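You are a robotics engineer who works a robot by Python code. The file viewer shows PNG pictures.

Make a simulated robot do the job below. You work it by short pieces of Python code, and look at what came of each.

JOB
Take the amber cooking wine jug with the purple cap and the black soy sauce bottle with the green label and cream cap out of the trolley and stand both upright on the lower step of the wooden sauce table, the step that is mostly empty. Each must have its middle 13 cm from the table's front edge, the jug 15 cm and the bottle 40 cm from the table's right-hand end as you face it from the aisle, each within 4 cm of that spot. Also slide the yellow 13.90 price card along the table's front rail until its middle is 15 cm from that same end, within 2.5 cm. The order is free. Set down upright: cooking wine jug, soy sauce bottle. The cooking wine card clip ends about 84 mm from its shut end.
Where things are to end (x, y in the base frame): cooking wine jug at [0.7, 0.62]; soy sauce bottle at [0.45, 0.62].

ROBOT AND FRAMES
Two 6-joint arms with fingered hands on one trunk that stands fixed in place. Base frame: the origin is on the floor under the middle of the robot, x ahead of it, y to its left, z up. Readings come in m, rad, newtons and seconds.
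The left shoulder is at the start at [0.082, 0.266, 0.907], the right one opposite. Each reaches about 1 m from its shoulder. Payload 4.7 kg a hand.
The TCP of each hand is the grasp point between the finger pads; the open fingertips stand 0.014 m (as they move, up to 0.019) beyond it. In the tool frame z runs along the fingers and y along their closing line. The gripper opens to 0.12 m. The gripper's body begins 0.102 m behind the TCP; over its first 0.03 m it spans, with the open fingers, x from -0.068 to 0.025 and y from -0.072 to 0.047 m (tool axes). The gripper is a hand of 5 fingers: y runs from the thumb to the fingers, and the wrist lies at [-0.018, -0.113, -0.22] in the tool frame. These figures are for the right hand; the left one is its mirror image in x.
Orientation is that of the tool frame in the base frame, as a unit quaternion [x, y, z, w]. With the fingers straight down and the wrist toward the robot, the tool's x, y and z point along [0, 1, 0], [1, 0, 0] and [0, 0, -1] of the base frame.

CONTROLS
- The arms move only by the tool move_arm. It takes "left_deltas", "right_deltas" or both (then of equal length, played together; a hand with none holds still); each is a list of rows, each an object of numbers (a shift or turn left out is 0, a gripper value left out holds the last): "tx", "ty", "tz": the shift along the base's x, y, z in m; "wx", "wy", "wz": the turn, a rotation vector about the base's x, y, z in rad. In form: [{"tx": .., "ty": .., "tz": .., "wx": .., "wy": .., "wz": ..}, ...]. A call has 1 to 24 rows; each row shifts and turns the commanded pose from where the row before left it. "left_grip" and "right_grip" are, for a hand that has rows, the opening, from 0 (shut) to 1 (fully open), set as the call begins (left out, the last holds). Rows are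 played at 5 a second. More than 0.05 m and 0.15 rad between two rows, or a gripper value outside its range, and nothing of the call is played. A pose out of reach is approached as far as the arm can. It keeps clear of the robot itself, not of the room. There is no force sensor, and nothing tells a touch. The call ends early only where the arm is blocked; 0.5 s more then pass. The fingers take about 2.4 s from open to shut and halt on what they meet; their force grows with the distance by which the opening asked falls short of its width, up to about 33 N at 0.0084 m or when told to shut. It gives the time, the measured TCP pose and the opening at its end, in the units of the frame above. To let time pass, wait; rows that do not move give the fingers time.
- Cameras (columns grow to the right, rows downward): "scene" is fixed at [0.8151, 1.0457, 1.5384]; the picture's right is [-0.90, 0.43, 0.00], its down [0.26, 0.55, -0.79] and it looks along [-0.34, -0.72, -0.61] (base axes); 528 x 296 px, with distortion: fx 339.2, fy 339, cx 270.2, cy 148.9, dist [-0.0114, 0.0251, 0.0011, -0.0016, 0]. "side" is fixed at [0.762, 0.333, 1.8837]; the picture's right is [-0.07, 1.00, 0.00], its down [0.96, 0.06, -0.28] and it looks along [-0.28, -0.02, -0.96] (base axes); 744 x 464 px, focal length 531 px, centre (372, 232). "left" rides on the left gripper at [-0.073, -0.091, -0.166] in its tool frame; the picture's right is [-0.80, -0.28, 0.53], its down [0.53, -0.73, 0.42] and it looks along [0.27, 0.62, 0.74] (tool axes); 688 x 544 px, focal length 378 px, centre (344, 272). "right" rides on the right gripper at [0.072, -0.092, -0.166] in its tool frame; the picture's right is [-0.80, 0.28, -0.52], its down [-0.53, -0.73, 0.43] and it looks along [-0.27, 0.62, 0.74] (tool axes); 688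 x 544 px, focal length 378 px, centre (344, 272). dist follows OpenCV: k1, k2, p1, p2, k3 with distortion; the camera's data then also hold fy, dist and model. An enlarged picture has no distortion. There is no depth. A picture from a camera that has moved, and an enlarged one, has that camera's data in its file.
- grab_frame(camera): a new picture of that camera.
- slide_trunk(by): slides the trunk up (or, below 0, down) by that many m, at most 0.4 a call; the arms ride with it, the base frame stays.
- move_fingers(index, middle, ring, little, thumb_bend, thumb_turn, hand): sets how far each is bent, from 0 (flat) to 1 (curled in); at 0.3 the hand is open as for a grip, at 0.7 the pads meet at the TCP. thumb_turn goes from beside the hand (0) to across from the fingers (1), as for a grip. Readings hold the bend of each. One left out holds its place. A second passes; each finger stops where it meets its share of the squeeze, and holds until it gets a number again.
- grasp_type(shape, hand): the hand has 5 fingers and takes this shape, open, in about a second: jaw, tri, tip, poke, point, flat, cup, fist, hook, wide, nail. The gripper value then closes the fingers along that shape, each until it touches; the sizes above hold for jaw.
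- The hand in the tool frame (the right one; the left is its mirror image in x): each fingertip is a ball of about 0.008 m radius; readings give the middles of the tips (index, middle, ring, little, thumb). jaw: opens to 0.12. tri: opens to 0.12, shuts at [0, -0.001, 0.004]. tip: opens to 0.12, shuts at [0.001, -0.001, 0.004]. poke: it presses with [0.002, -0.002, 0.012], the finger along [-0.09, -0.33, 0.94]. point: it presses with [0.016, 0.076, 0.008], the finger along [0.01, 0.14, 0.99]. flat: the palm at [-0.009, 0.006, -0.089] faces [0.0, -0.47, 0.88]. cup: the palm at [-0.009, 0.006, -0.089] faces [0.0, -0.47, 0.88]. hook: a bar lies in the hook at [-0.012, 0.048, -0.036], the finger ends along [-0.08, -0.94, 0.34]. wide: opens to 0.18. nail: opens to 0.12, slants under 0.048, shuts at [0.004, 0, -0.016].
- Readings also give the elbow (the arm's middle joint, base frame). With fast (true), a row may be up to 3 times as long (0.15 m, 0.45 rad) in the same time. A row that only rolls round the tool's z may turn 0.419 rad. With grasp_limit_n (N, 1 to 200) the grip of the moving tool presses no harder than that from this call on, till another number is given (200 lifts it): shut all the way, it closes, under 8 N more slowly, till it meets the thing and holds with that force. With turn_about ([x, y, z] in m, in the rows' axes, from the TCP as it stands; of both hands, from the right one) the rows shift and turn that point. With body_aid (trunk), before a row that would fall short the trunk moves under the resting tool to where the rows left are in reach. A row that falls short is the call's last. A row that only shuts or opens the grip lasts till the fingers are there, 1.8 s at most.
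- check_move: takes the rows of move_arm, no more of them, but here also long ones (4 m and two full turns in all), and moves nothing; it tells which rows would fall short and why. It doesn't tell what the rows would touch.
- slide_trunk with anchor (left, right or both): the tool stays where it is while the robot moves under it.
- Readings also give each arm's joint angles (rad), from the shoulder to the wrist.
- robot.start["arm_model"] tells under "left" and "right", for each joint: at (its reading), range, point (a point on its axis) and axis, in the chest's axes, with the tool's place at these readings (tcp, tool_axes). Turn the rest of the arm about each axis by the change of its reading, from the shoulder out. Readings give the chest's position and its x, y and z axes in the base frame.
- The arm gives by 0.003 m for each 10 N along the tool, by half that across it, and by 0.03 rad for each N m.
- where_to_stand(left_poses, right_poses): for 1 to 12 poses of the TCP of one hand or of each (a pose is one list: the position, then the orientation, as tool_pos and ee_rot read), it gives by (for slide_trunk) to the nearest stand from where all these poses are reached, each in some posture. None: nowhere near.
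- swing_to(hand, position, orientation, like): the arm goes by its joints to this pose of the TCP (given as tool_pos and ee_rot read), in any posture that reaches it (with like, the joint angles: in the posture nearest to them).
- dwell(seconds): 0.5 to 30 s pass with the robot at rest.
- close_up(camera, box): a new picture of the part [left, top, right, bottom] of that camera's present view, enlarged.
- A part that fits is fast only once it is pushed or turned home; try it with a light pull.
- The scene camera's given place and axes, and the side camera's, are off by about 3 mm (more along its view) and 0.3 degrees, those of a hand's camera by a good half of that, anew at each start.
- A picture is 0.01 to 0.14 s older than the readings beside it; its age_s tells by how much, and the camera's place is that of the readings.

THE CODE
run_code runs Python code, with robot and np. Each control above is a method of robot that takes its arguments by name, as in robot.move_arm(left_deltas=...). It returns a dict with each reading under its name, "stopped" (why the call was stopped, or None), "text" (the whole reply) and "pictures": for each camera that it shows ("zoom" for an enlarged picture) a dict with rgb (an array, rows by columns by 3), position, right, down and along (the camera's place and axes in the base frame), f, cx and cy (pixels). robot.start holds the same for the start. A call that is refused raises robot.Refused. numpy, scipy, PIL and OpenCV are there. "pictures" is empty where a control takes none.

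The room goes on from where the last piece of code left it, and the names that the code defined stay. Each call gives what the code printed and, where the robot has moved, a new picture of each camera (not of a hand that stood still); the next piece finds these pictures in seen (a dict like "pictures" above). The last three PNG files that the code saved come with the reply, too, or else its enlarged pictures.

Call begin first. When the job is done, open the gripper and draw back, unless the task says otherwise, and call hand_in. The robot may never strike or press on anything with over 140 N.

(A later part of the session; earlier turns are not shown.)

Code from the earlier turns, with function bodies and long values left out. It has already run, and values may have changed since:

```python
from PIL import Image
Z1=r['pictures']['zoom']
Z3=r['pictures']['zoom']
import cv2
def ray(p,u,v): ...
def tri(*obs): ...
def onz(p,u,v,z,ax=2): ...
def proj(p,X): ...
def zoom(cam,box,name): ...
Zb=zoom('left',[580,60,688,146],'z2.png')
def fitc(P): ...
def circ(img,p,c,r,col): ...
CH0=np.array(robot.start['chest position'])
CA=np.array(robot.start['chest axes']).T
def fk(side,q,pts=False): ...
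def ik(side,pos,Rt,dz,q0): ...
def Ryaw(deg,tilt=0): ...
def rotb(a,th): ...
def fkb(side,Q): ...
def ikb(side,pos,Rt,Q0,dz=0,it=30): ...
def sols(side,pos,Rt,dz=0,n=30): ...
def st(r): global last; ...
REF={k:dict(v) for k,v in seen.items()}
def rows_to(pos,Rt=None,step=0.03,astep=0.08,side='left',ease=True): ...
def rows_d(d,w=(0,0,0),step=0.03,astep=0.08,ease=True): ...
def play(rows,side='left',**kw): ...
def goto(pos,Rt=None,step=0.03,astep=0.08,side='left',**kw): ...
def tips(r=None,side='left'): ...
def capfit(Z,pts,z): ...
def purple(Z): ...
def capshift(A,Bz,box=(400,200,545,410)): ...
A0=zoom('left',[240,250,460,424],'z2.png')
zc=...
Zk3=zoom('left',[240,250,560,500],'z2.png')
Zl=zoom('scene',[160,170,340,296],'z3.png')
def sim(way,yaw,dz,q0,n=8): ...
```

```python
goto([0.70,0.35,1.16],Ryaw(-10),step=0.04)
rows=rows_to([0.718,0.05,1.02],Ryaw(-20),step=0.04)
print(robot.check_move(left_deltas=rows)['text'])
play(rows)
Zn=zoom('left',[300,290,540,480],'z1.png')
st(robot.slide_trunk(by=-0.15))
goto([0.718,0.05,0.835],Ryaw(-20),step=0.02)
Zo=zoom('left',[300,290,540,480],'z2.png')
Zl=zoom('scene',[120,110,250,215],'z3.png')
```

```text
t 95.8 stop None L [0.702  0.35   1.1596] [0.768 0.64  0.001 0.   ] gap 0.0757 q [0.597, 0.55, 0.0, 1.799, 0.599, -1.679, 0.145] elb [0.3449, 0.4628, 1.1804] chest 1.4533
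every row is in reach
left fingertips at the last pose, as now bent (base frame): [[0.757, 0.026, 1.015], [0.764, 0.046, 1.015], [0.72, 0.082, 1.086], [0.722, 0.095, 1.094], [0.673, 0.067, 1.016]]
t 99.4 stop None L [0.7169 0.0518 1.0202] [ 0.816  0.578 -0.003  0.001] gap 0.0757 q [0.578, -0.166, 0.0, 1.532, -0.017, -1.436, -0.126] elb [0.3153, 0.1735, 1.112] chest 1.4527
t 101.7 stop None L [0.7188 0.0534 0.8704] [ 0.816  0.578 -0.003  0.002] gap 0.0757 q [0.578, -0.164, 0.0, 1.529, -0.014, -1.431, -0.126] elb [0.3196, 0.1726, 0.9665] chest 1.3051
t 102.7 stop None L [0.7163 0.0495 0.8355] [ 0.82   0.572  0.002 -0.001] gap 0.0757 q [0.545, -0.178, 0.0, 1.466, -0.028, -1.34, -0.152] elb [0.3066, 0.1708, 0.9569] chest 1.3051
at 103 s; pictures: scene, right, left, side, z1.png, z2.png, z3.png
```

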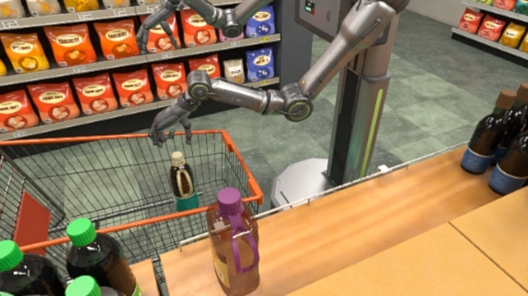

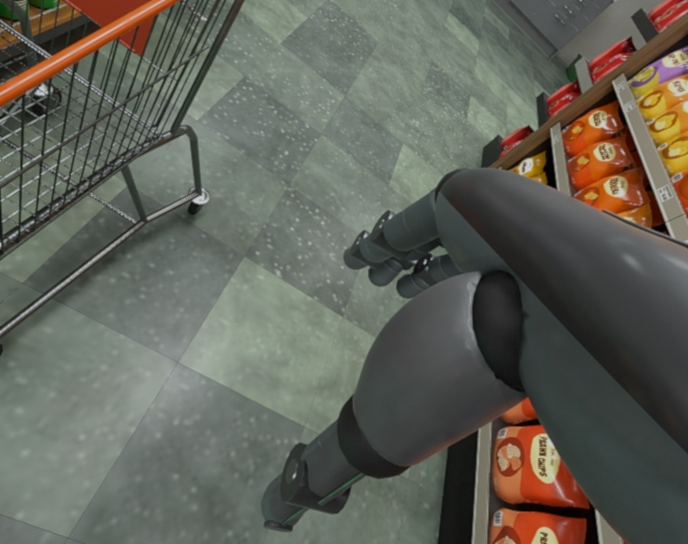

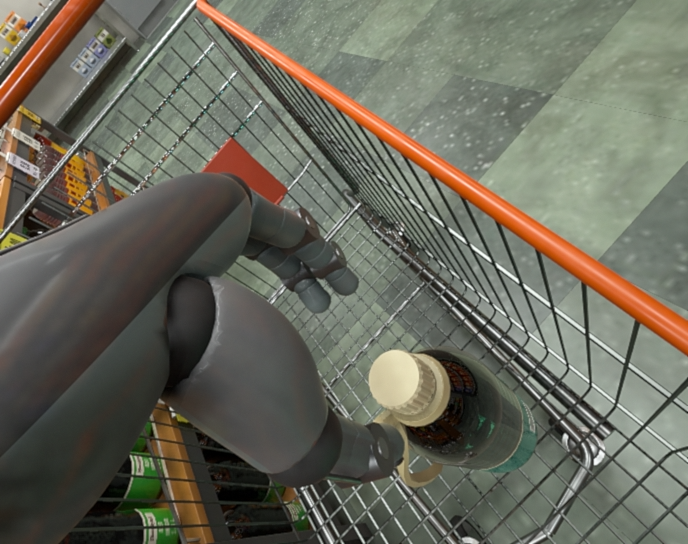

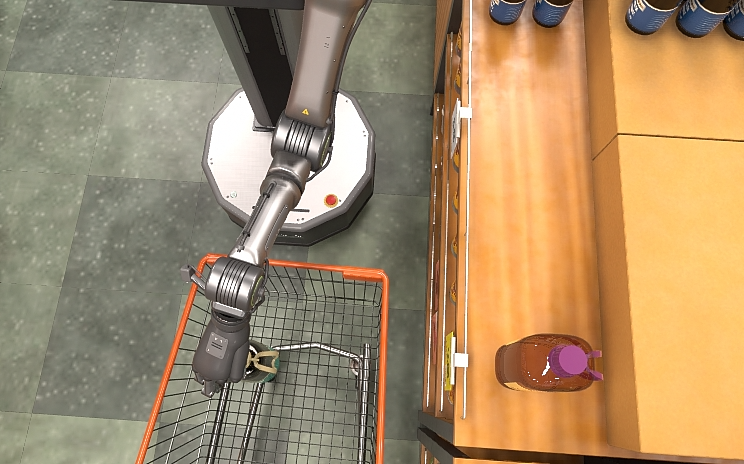

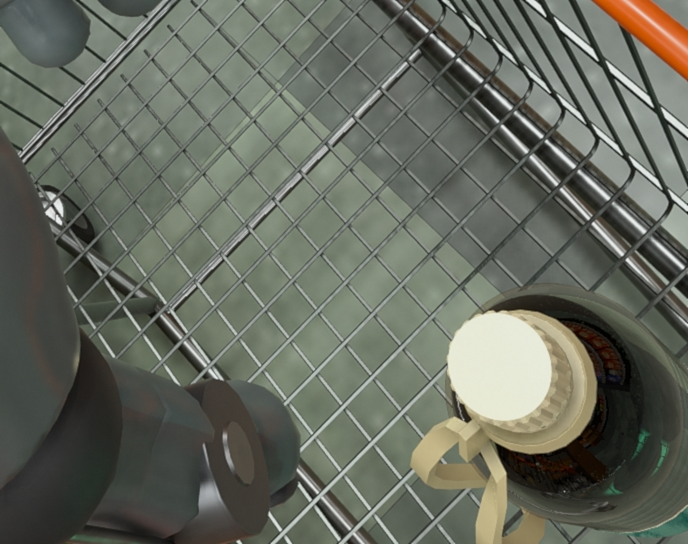

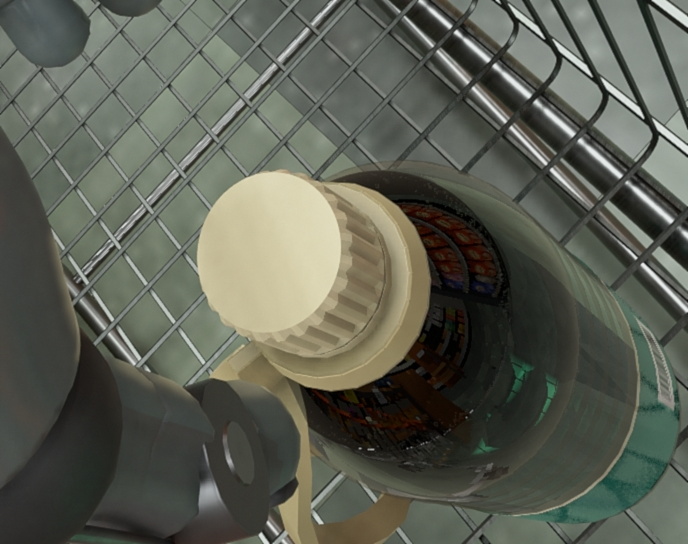

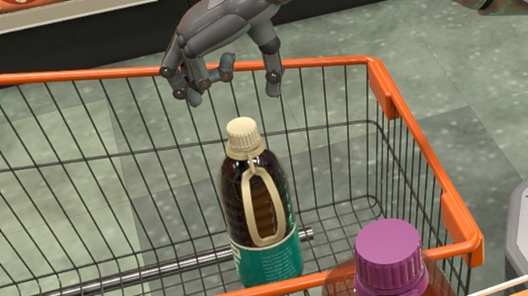

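```python
print(tri((Zb,466,125),(Zn,500,366),(Zo,269,253)))
print(tri((Zb,466,125),(Zn,500,366),(Zo,269,253),(Zl,242,125),(Z1,132,216),(Z3,513,313)))
print(tri((Zo,269,253),(Zl,242,125)))
for z in (0.776,0.779,0.782):
    print(z,capfit(Zo,[(197,260),(275,173),(341,240),(265,333),(215,200),(322,300),(322,192),(215,308)],z))
```

```text
(array([0.7161, 0.0511, 0.7804]), array([0.0002, 0.0001, 0.0002]))
(array([0.7146, 0.0513, 0.7838]), array([0.0018, 0.0007, 0.001 , 0.0058, 0.0058, 0.0017]))
(array([0.7108, 0.0503, 0.7869]), array([0.0018, 0.0018]))
0.776 (array([0.7193, 0.0516]), np.float64(0.017852523726192716))
0.779 (array([0.7178, 0.0511]), np.float64(0.017614595822231592))
0.782 (array([0.7162, 0.0505]), np.float64(0.017376667918268654))
at 103 s; pictures: none, as the robot has not moved
```

```python
goto([0.7170,0.051,0.7705],Ryaw(-20),step=0.012,left_grip=0.55); print(tips())
Zk=zoom('left',[240,250,460,424],'z1.png')
Zl=zoom('scene',[135,125,225,190],'z2.png')
```

```text
t 104.9 stop None L [0.7169 0.052  0.7687] [ 0.82   0.572  0.001 -0.001] gap 0.065 q [0.508, -0.169, 0.0, 1.314, -0.017, -1.157, -0.166] elb [0.2946, 0.1744, 0.9488] chest 1.3051
[[0.7528 0.0278 0.7646]
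 [0.759  0.049  0.7631]
 [0.7185 0.0836 0.8347]
 [0.7219 0.0953 0.843 ]
 [0.676  0.0664 0.766 ]]
at 105 s; pictures: scene, left, side, z1.png, z2.png
```

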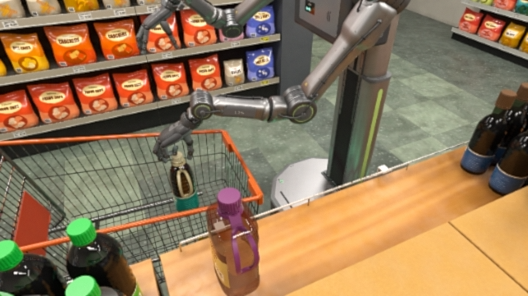

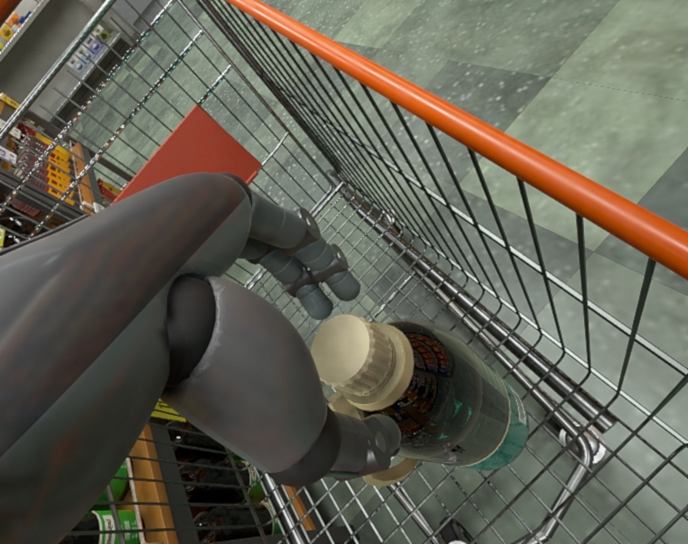

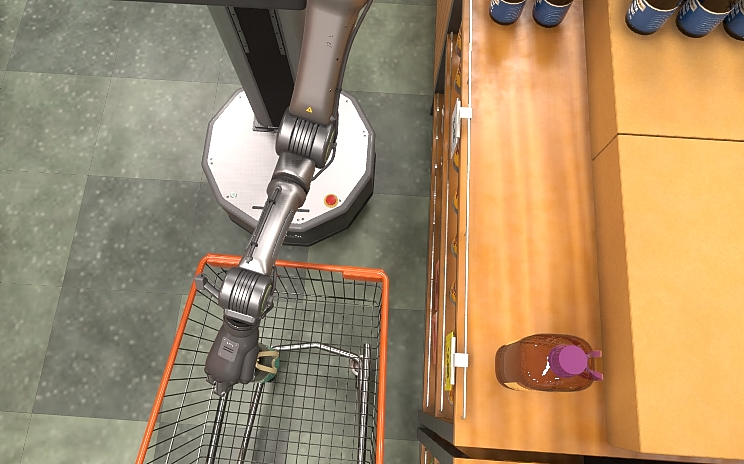

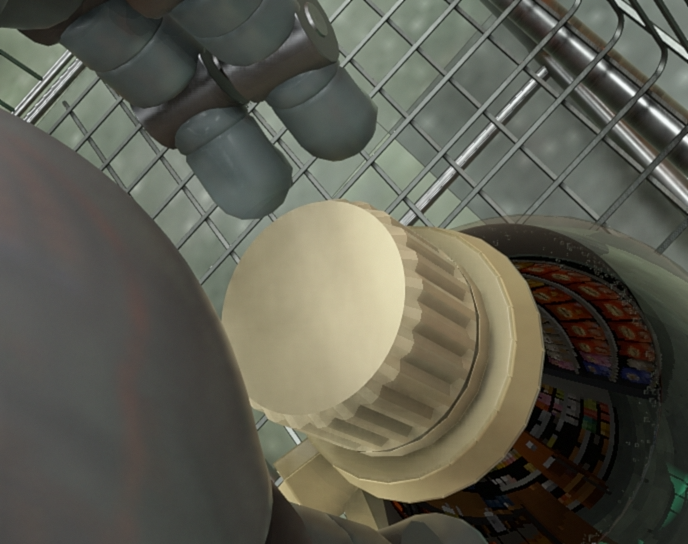

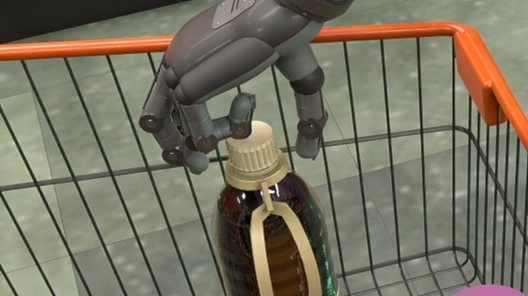

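```python
for z in (0.778,0.780): print(capfit(Zk,[(221,320),(335,200),(405,280),(290,414),(260,235),(385,222),(380,360),(335,402)],z))
play([{}]*6,left_grip=0.0); print(tips(),last['left_bend'])
B0=zoom('left',[240,250,460,424],'z1.png')
play(rows_d([0,0,0.025],step=0.005)); print(tips(),last['left_bend'])
B1=zoom('left',[240,250,460,424],'z2.png');print(capshift(B0,B1,(380,220,540,410)))
st(robot.dwell(seconds=4))
B2=zoom('left',[240,250,460,424],'z2.png');print(capshift(B0,B2,(380,220,540,410)))
Zl=zoom('scene',[135,115,245,220],'z3.png')
```

```text
(array([0.7191, 0.0516]), np.float64(0.01752387430714088))
(array([0.7177, 0.0511]), np.float64(0.01729877637126074))
t 108.2 stop None L [0.7168 0.0509 0.768 ] [ 0.821  0.571  0.002 -0.001] gap 0.0266 q [0.508, -0.169, 0.0, 1.314, -0.016, -1.155, -0.169] elb [0.293, 0.1779, 0.9518] chest 1.3051
[[0.7347 0.0325 0.764 ]
 [0.7402 0.0536 0.763 ]
 [0.7217 0.0797 0.8456]
 [0.7256 0.0938 0.8525]
 [0.6937 0.0597 0.7648]] [0.61, 0.62, 1.0, 1.0, 0.59, 1.0]
t 110.1 stop None L [0.717  0.0511 0.7937] [ 0.82   0.573  0.002 -0.002] gap 0.0259 q [0.518, -0.175, 0.0, 1.381, -0.024, -1.229, -0.162] elb [0.2975, 0.1742, 0.9525] chest 1.3055
[[0.7352 0.0335 0.7895]
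 [0.7404 0.054  0.7886]
 [0.7227 0.0806 0.8721]
 [0.7257 0.0939 0.8782]
 [0.6942 0.058  0.7911]] [0.6, 0.61, 1.0, 1.0, 0.6, 1.0]
(np.int64(5), np.int64(0), 0.96)
t 114.7 stop None L [0.7171 0.0508 0.7939] [ 0.82   0.572  0.002 -0.002] gap 0.0256 q [0.518, -0.175, 0.0, 1.381, -0.024, -1.229, -0.162] elb [0.2975, 0.1742, 0.9525] chest 1.3055
(np.int64(4), np.int64(1), 0.97)
at 115 s; pictures: scene, left, side, z1.png, z2.png, z3.png
```

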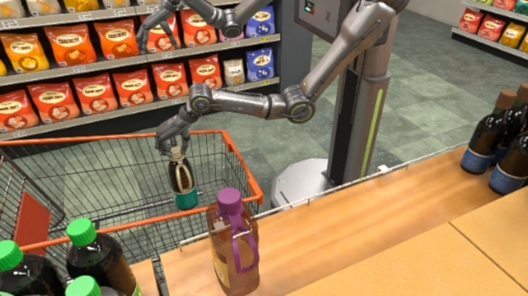

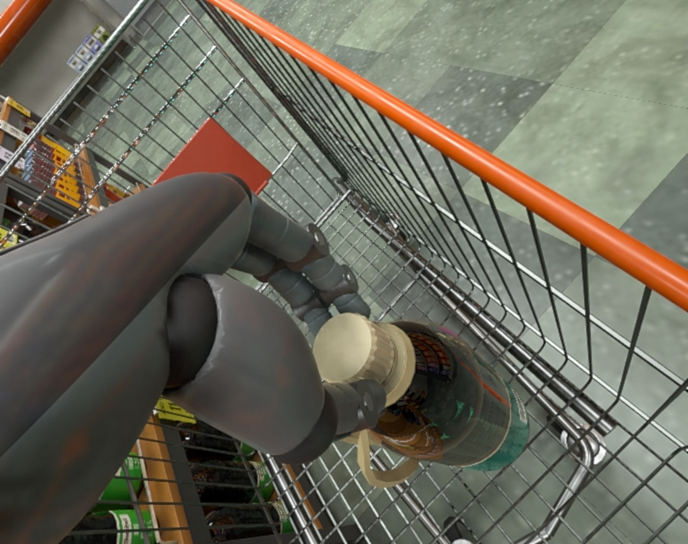

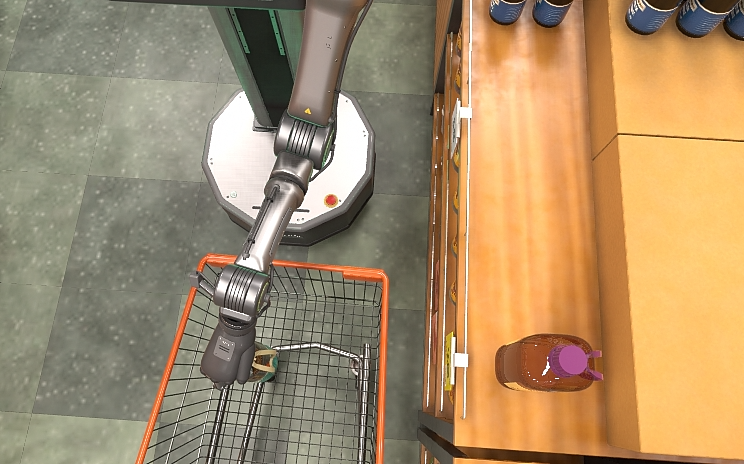

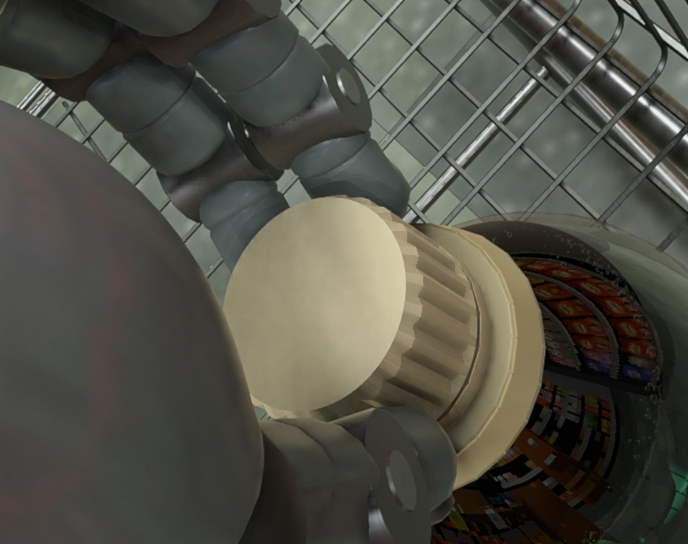

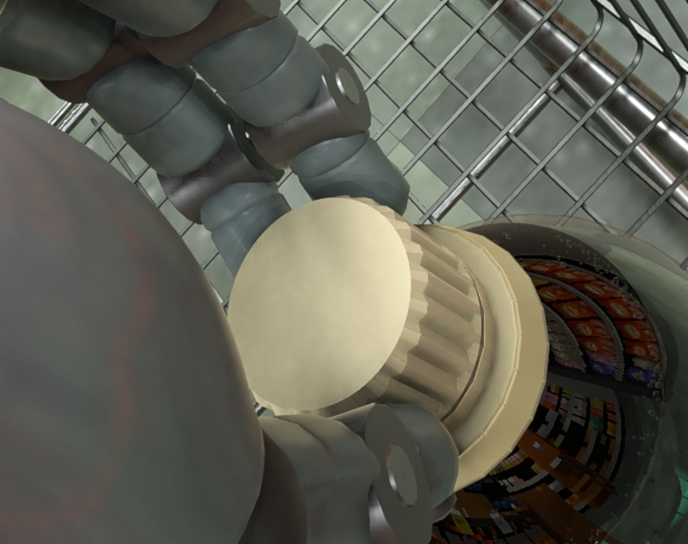

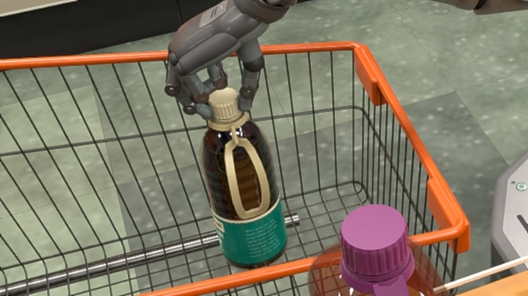

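```python
rows=rows_d([0,0,0.222],step=0.015)
print(len(rows),robot.check_move(left_deltas=rows)['text'])
play(rows)
B2=zoom('left',[240,250,460,424],'z2.png');print(capshift(B0,B2,(380,220,540,410)),last['trunk travel left (down, up)'])
st(robot.slide_trunk(by=0.155))
B2=zoom('left',[240,250,460,424],'z2.png');print(capshift(B0,B2,(380,220,540,410)))
Zl=zoom('scene',[80,10,240,160],'z3.png')
p0=np.array(last['left_tool_pos'])
W1=np.array([0.60,0.36,p0[2]]);W2=np.array([0.47,0.595,p0[2]])
print(robot.check_move(left_deltas=rows_d(W1-p0,step=0.04,ease=False)+rows_d(W2-W1,step=0.04,ease=False)+rows_d(np.array([0.45,0.62,1.13])-W2,step=0.03,ease=False)+rows_d([0,0,-0.04],ease=False))['text'])
```

```text
23 every row is in reach
left fingertips at the last pose, as now bent (base frame): [[0.735, 0.033, 1.012], [0.74, 0.053, 1.011], [0.723, 0.08, 1.094], [0.726, 0.094, 1.1], [0.694, 0.059, 1.013]]
t 120.3 stop None L [0.7185 0.0505 1.0182] [ 0.82   0.572  0.002 -0.002] gap 0.0256 q [0.775, -0.122, 0.0, 1.696, 0.024, -1.777, -0.052] elb [0.3818, 0.1725, 1.0168] chest 1.3055
(np.int64(5), np.int64(1), 0.95) [-0.78, 0.16]
t 123.0 stop None L [0.7176 0.0512 1.1707] [ 0.82   0.573  0.001 -0.001] gap 0.0256 q [0.777, -0.12, 0.0, 1.7, 0.026, -1.784, -0.051] elb [0.3801, 0.1726, 1.1661] chest 1.4575
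(np.int64(5), np.int64(1), 0.95)
every row is in reach
left fingertips at the last pose, as now bent (base frame): [[0.467, 0.602, 1.087], [0.472, 0.622, 1.086], [0.455, 0.649, 1.169], [0.458, 0.663, 1.175], [0.427, 0.628, 1.088]]
at 124 s; pictures: scene, right, left, side, z2.png, z3.png
```

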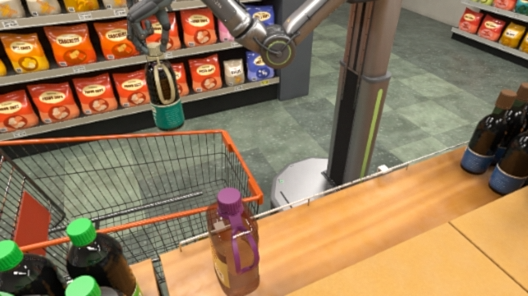

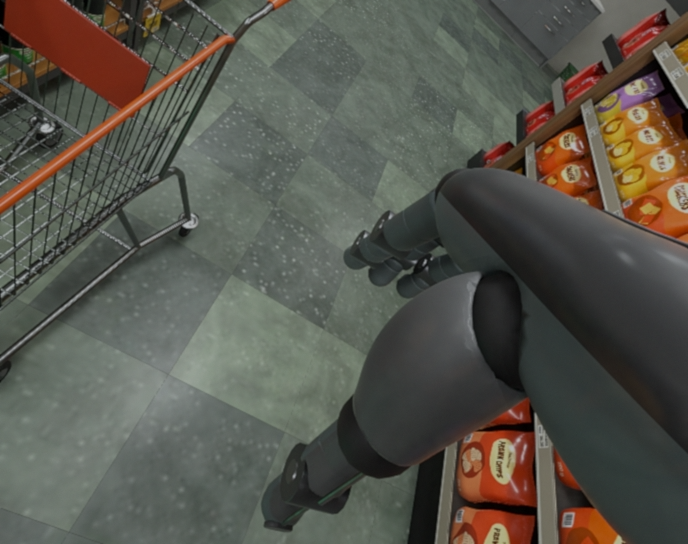

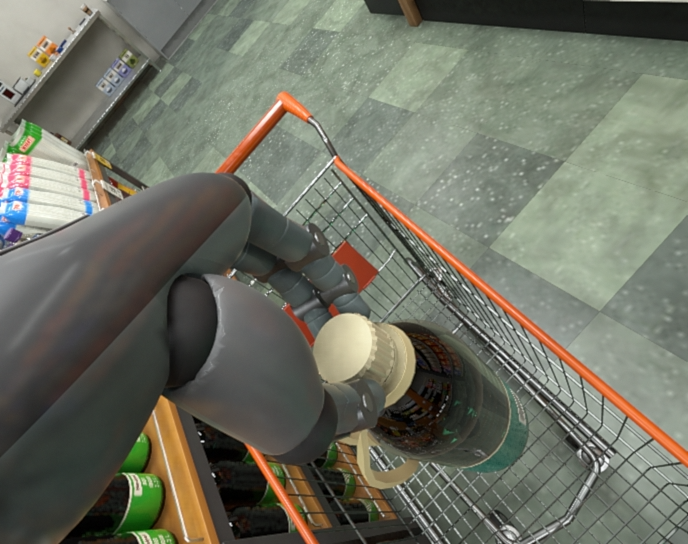

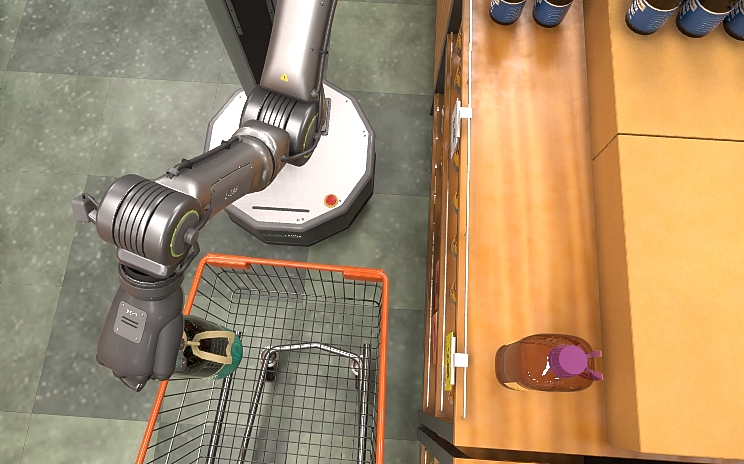

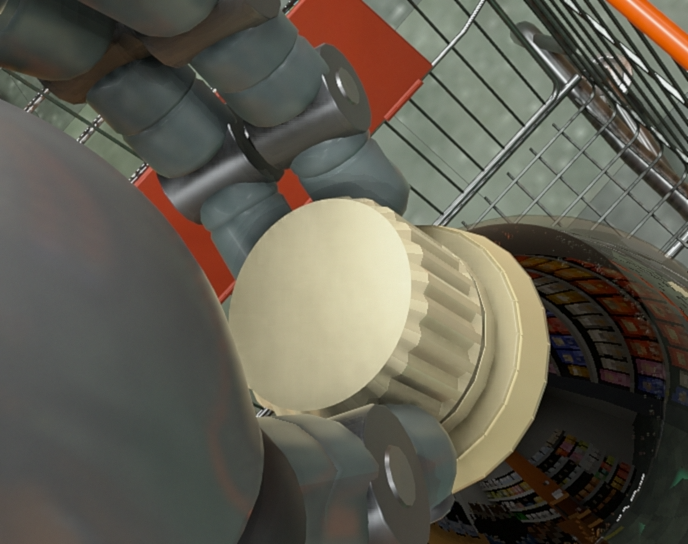

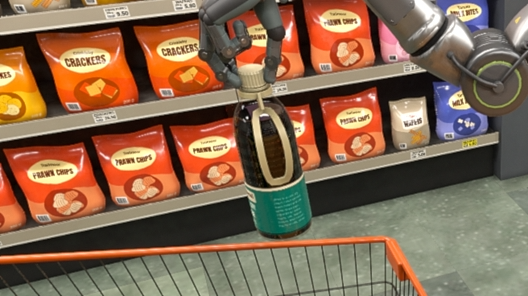

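```python
bz=onz(Zl,286,238,0.051+0.045,ax=1); print(bz)
assert bz[2]>0.89
play(rows_d(W1-p0,step=0.021))
B2=zoom('left',[240,250,460,424],'z2.png');print(capshift(B0,B2,(380,220,540,410)))
play(rows_d(W2-W1,step=0.017))
B2=zoom('left',[240,250,460,424],'z2.png');print(capshift(B0,B2,(380,220,540,410)))
Zl=zoom('scene',[230,100,430,260],'z3.png')
```

```text
[0.7168 0.096  0.919 ]
t 129.4 stop None L [0.6016 0.3582 1.1702] [ 0.82   0.573  0.001 -0.001] gap 0.0256 q [0.431, 0.723, 0.0, 2.087, 0.857, -1.679, 0.187] elb [0.2736, 0.5343, 1.1885] chest 1.4568
(np.int64(5), np.int64(3), 0.93)
t 135.5 stop None L [0.4691 0.5944 1.1719] [0.82  0.572 0.001 0.   ] gap 0.0256 q [-0.464, 1.815, 0.0, 1.92, 1.831, -0.421, -0.239] elb [0.0768, 0.6826, 1.55] chest 1.4574
(np.int64(6), np.int64(3), 0.93)
at 136 s; pictures: scene, left, side, z2.png, z3.png
```

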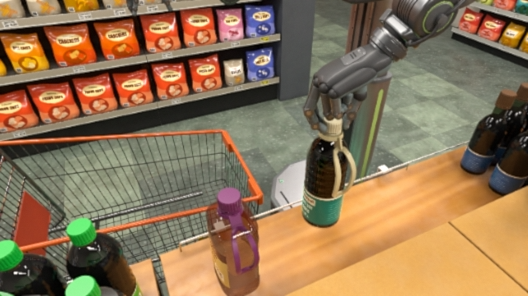

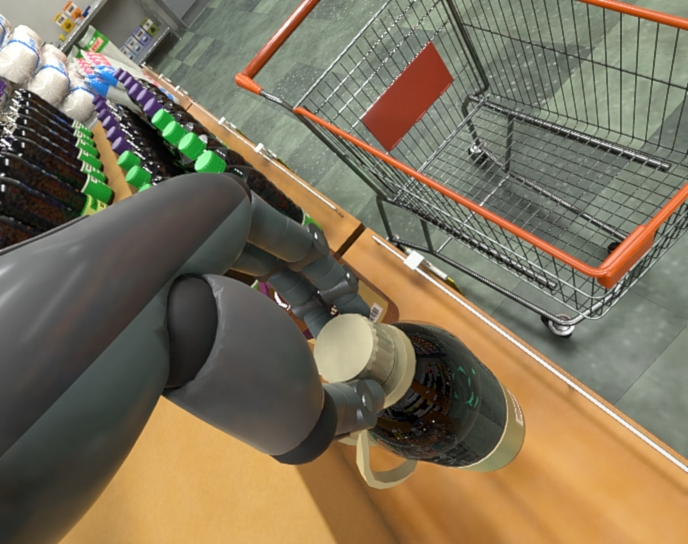

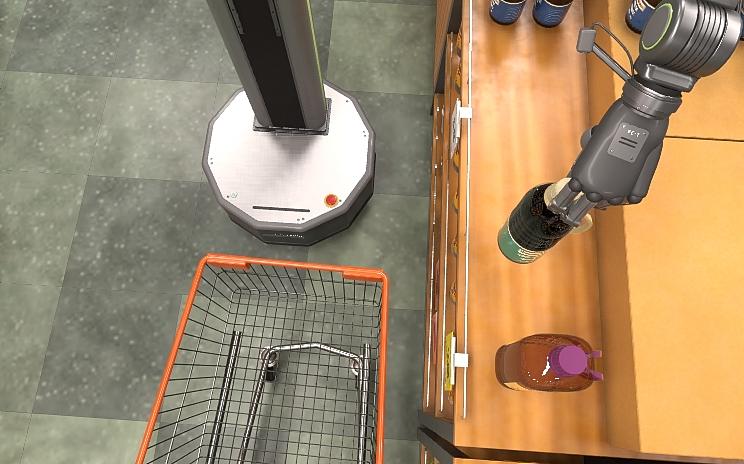

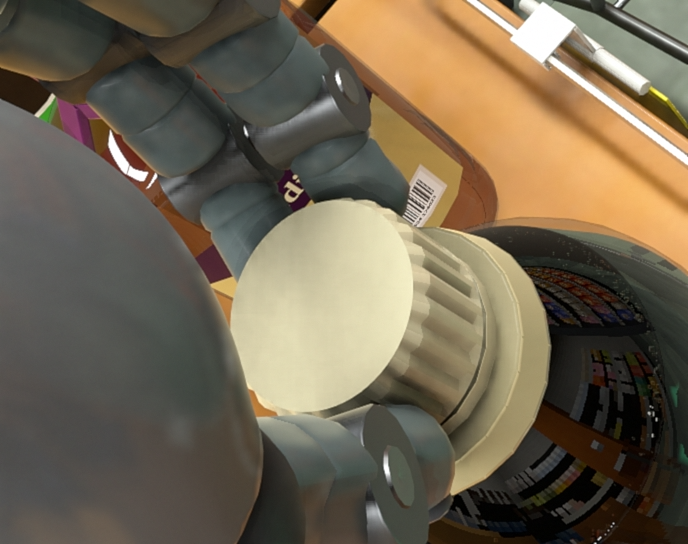

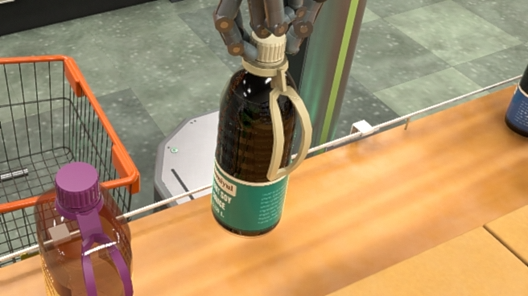

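```python
play(rows_d([0,0,-0.02],step=0.006))
goto([0.451,0.62,1.116],None,step=0.007)
A0=zoom('left',[240,250,460,424],'z2.png')
zc=1.116
for i in range(8):
    play(rows_d([0,0,-0.003],step=0.0015,ease=False)); zc-=0.003
    A1=zoom('left',[240,250,460,424],'z2.png');s=capshift(A0,A1,(380,220,540,410));lag=last['left_tool_pos'][2]-zc
    print('cmd',round(zc,4),'lag',round(lag,4),s)
    if lag>0.0035 or abs(s[0])>=4: break
Zl=zoom('scene',[260,130,420,270],'z3.png')
```

```text
t 137.3 stop None L [0.4694 0.5964 1.1522] [0.82  0.572 0.001 0.   ] gap 0.0247 q [-0.365, 1.662, 0.0, 1.916, 1.656, -0.562, -0.169] elb [0.0613, 0.6945, 1.4916] chest 1.4574
t 140.2 stop None L [0.4512 0.6189 1.1145] [0.82  0.572 0.001 0.   ] gap 0.0255 q [-0.407, 1.587, 0.0, 1.859, 1.682, -0.555, -0.298] elb [0.0421, 0.6958, 1.4628] chest 1.4574
t 141.9 stop None L [0.4505 0.6165 1.1109] [0.82  0.572 0.001 0.   ] gap 0.0255 q [-0.403, 1.574, 0.0, 1.859, 1.667, -0.56, -0.293] elb [0.0413, 0.6959, 1.4568] chest 1.4574
cmd 1.113 lag -0.0021 (np.int64(0), np.int64(-1), 0.99)
t 142.8 stop None L [0.4502 0.6181 1.1081] [0.82  0.572 0.001 0.   ] gap 0.0255 q [-0.394, 1.557, 0.0, 1.857, 1.651, -0.572, -0.29] elb [0.0397, 0.6931, 1.4488] chest 1.4573
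cmd 1.11 lag -0.0019 (np.int64(0), np.int64(-1), 0.99)
t 143.7 stop None L [0.4503 0.617  1.1055] [0.82  0.572 0.001 0.   ] gap 0.0255 q [-0.387, 1.543, 0.0, 1.855, 1.637, -0.583, -0.288] elb [0.0403, 0.6951, 1.4476] chest 1.4573
cmd 1.107 lag -0.0015 (np.int64(0), np.int64(0), 1.0)
t 144.4 stop None L [0.4509 0.6177 1.1047] [0.82  0.572 0.001 0.   ] gap 0.0255 q [-0.379, 1.532, 0.0, 1.848, 1.635, -0.595, -0.295] elb [0.0391, 0.6964, 1.4416] chest 1.4571
cmd 1.104 lag 0.0007 (np.int64(0), np.int64(-1), 0.99)
t 145.1 stop None L [0.4505 0.6176 1.1044] [0.82  0.572 0.001 0.   ] gap 0.0258 q [-0.377, 1.529, 0.0, 1.848, 1.63, -0.597, -0.293] elb [0.038, 0.6937, 1.4385] chest 1.4564
cmd 1.101 lag 0.0034 (np.int64(-1), np.int64(-1), 0.99)
t 146.0 stop None L [0.4503 0.6166 1.1038] [0.82  0.572 0.001 0.   ] gap 0.0256 q [-0.367, 1.517, 0.0, 1.843, 1.623, -0.611, -0.293] elb [0.0404, 0.6934, 1.4345] chest 1.4569
cmd 1.098 lag 0.0058 (np.int64(-3), np.int64(-1), 0.98)
at 146 s; pictures: scene, left, side, z2.png, z3.png
```

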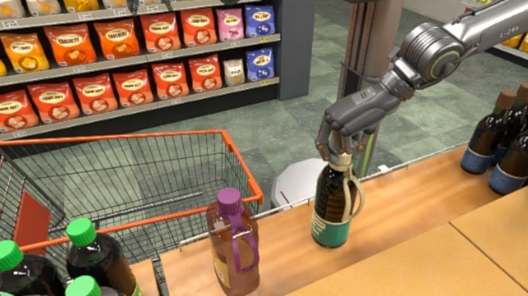

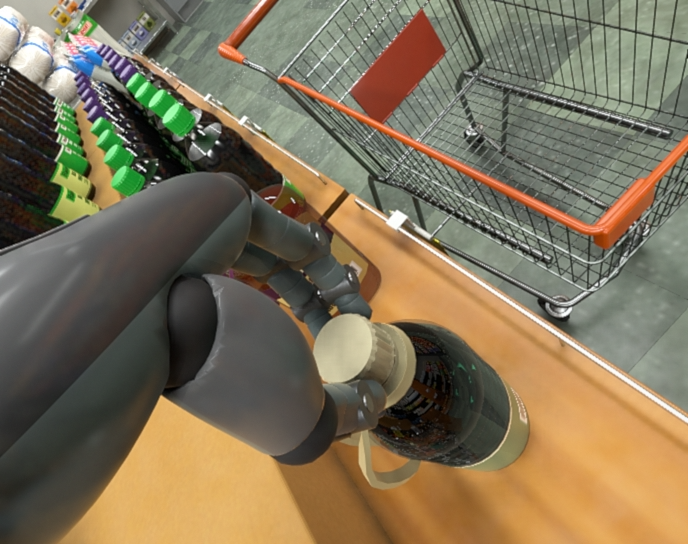

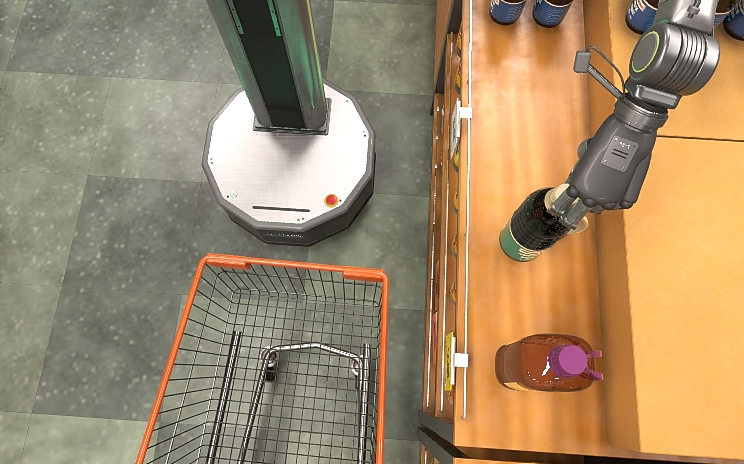

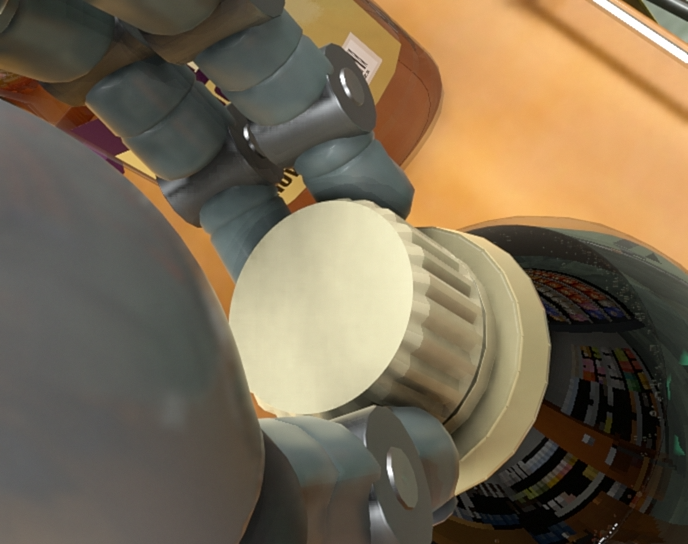

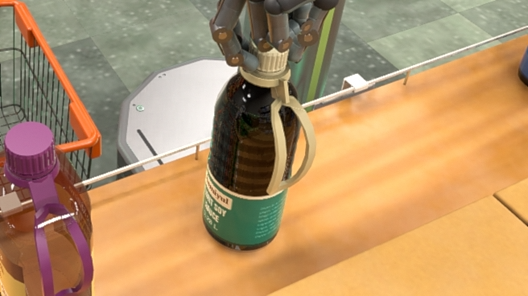

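```python
play(rows_d([0,0,0.002],ease=False))
play([{}]*5,left_grip=0.7); print(tips())
up=rows_d([0,0,0.036],step=0.008); out=rows_d([0.012,-0.04,0.024],step=0.01)
print(robot.check_move(left_deltas=up+out)['text'])
play(up); print(tips())
assert tips()[:,2].min()-0.008>1.118
play(out)
goto([0.56,0.30,1.15],None,step=0.025)
Zs=zoom('side',[400,170,744,464],'z1.png')
Zl=zoom('scene',[150,120,440,296],'z2.png')
```

```text
t 146.8 stop None L [0.4526 0.6178 1.1053] [0.82  0.572 0.    0.   ] gap 0.0256 q [-0.367, 1.52, 0.0, 1.843, 1.627, -0.611, -0.293] elb [0.0365, 0.6944, 1.4322] chest 1.4575
t 150.3 stop None L [0.4525 0.6174 1.0987] [0.82  0.572 0.001 0.   ] gap 0.0826 q [-0.361, 1.503, 0.0, 1.838, 1.618, -0.62, -0.3] elb [0.0384, 0.694, 1.4293] chest 1.4575
[[0.4962 0.5912 1.0937]
 [0.5035 0.6095 1.0936]
 [0.4546 0.6486 1.1648]
 [0.4577 0.6605 1.1723]
 [0.4037 0.636  1.0951]]
every row is in reach
left fingertips at the last pose, as now bent (base frame): [[0.507, 0.551, 1.154], [0.514, 0.57, 1.154], [0.465, 0.609, 1.225], [0.469, 0.622, 1.233], [0.415, 0.596, 1.156]]
t 152.2 stop None L [0.4522 0.6201 1.1364] [0.82  0.572 0.001 0.   ] gap 0.0826 q [-0.463, 1.688, 0.0, 1.859, 1.812, -0.478, -0.353] elb [0.0533, 0.6936, 1.5021] chest 1.4576
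[[0.4959 0.5939 1.1314]
 [0.5032 0.6122 1.1313]
 [0.4543 0.6513 1.2025]
 [0.4574 0.6632 1.21  ]
 [0.4034 0.6387 1.1328]]
t 154.4 stop None L [0.4639 0.5777 1.1582] [0.82  0.572 0.001 0.   ] gap 0.0826 q [-0.396, 1.71, 0.0, 1.969, 1.618, -0.513, -0.082] elb [0.0667, 0.6913, 1.5117] chest 1.4575
t 159.0 stop None L [0.5611 0.3024 1.152 ] [0.82  0.572 0.001 0.   ] gap 0.0825 q [0.386, 0.552, 0.0, 2.241, 0.712, -1.819, 0.208] elb [0.2612, 0.478, 1.1391] chest 1.4575
at 159 s; pictures: scene, left, side, z1.png, z2.png
```

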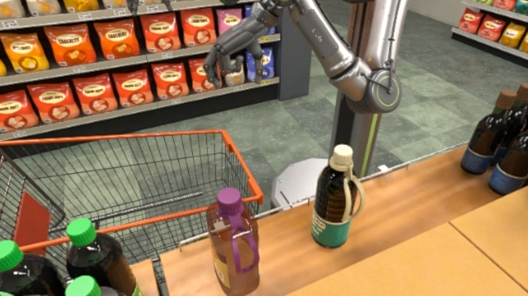

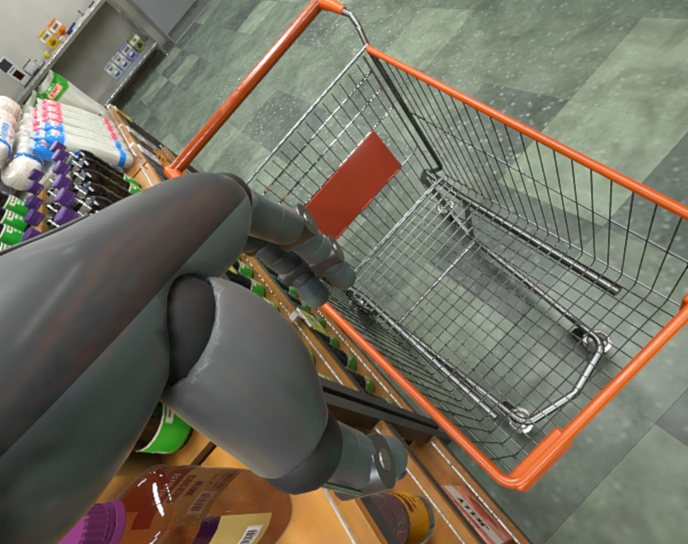

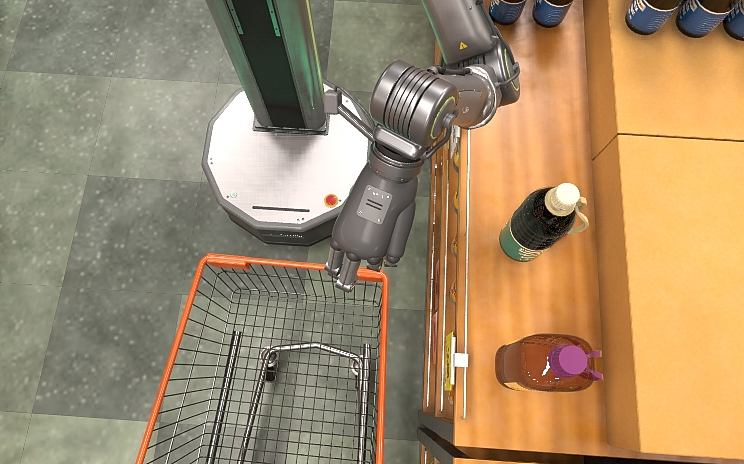

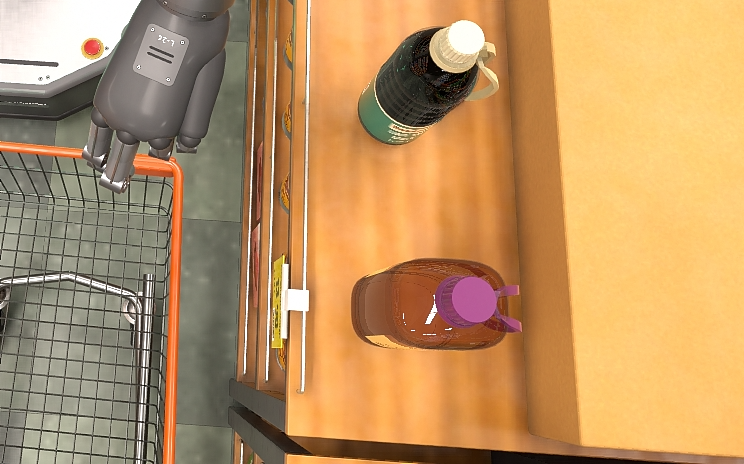

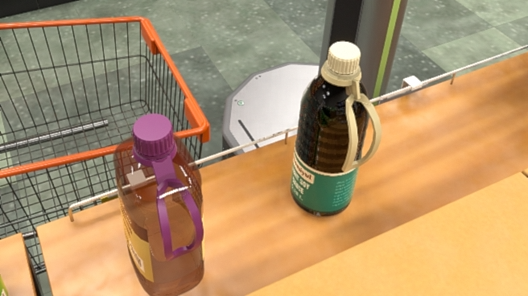

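```python
goto([0.64,0.18,1.10],None,step=0.03,left_grip=1.0)
st(robot.dwell(seconds=2))
print('jug',tri((Zs,473,299),(Zl,152,127)));print('soy',tri((Zs,466,37),(Zl,345,50)))
print('clip',tri((Zs,298,300),(Zl,135,178)),onz(Zs,298,300,0.865),'corner',onz(Zs,286,434,0.835))
a=robot.grab_frame(camera='side')['pictures']['side']['rgb'];b=robot.grab_frame(camera='scene')['pictures']['scene']['rgb']
Image.fromarray(cv2.absdiff(a,REF['side']['rgb'])).save('z1.png');Image.fromarray(cv2.absdiff(b,REF['scene']['rgb'])).save('z2.png')
```

```text
t 161.1 stop None L [0.637  0.178  1.0992] [ 0.82   0.572  0.001 -0.001] gap 0.114 q [0.482, 0.08, 0.0, 1.984, 0.239, -1.794, -0.086] elb [0.3005, 0.281, 1.0974] chest 1.4563
t 163.1 stop None L [0.6376 0.1768 1.0999] [0.82  0.572 0.001 0.   ] gap 0.114 q [0.482, 0.079, 0.0, 1.984, 0.237, -1.792, -0.086] elb [0.3022, 0.2816, 1.0921] chest 1.4563
jug (array([0.6989, 0.6195, 1.0956]), array([0.0026, 0.0026]))
soy (array([0.4496, 0.6165, 1.1151]), array([0.0032, 0.0032]))
clip (array([0.6974, 0.4948, 0.8746]), array([0.0021, 0.0021])) [0.6989 0.4961 0.865 ] corner [0.8502 0.4899 0.835 ]
at 163 s; pictures: scene, left, side, z1.png, z2.png
```

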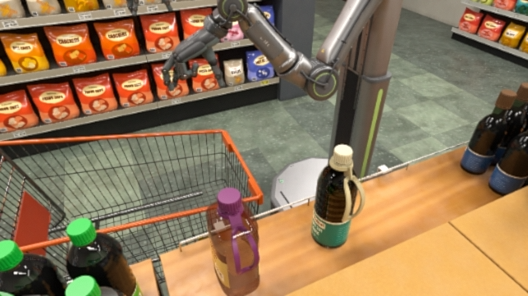

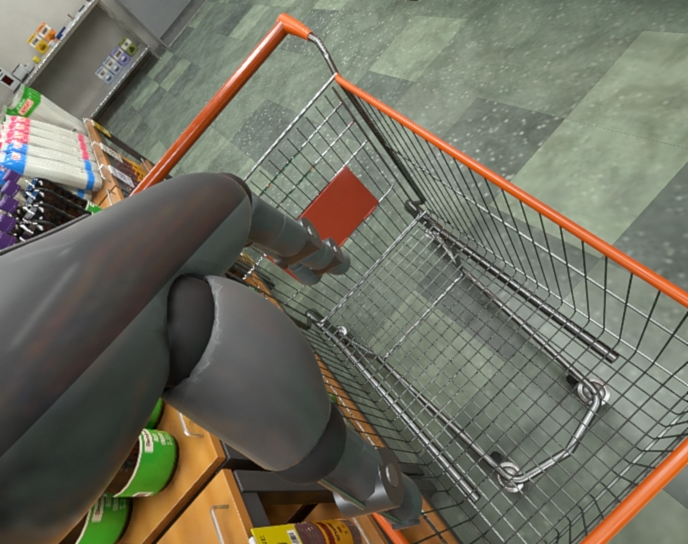

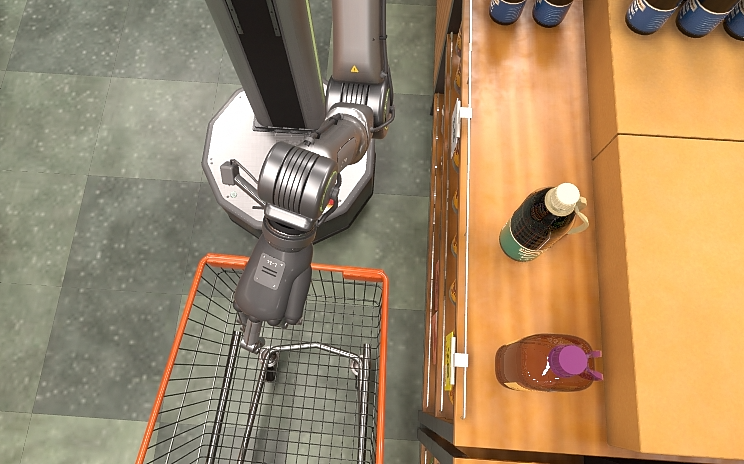

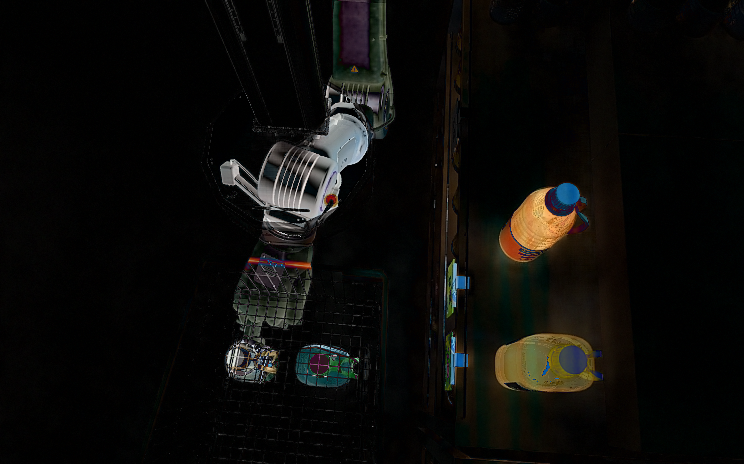

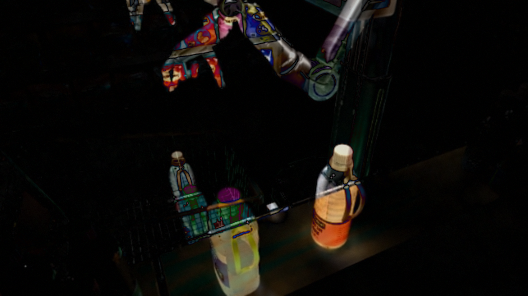

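Request:
hand_in()

```text
Handed in.
```

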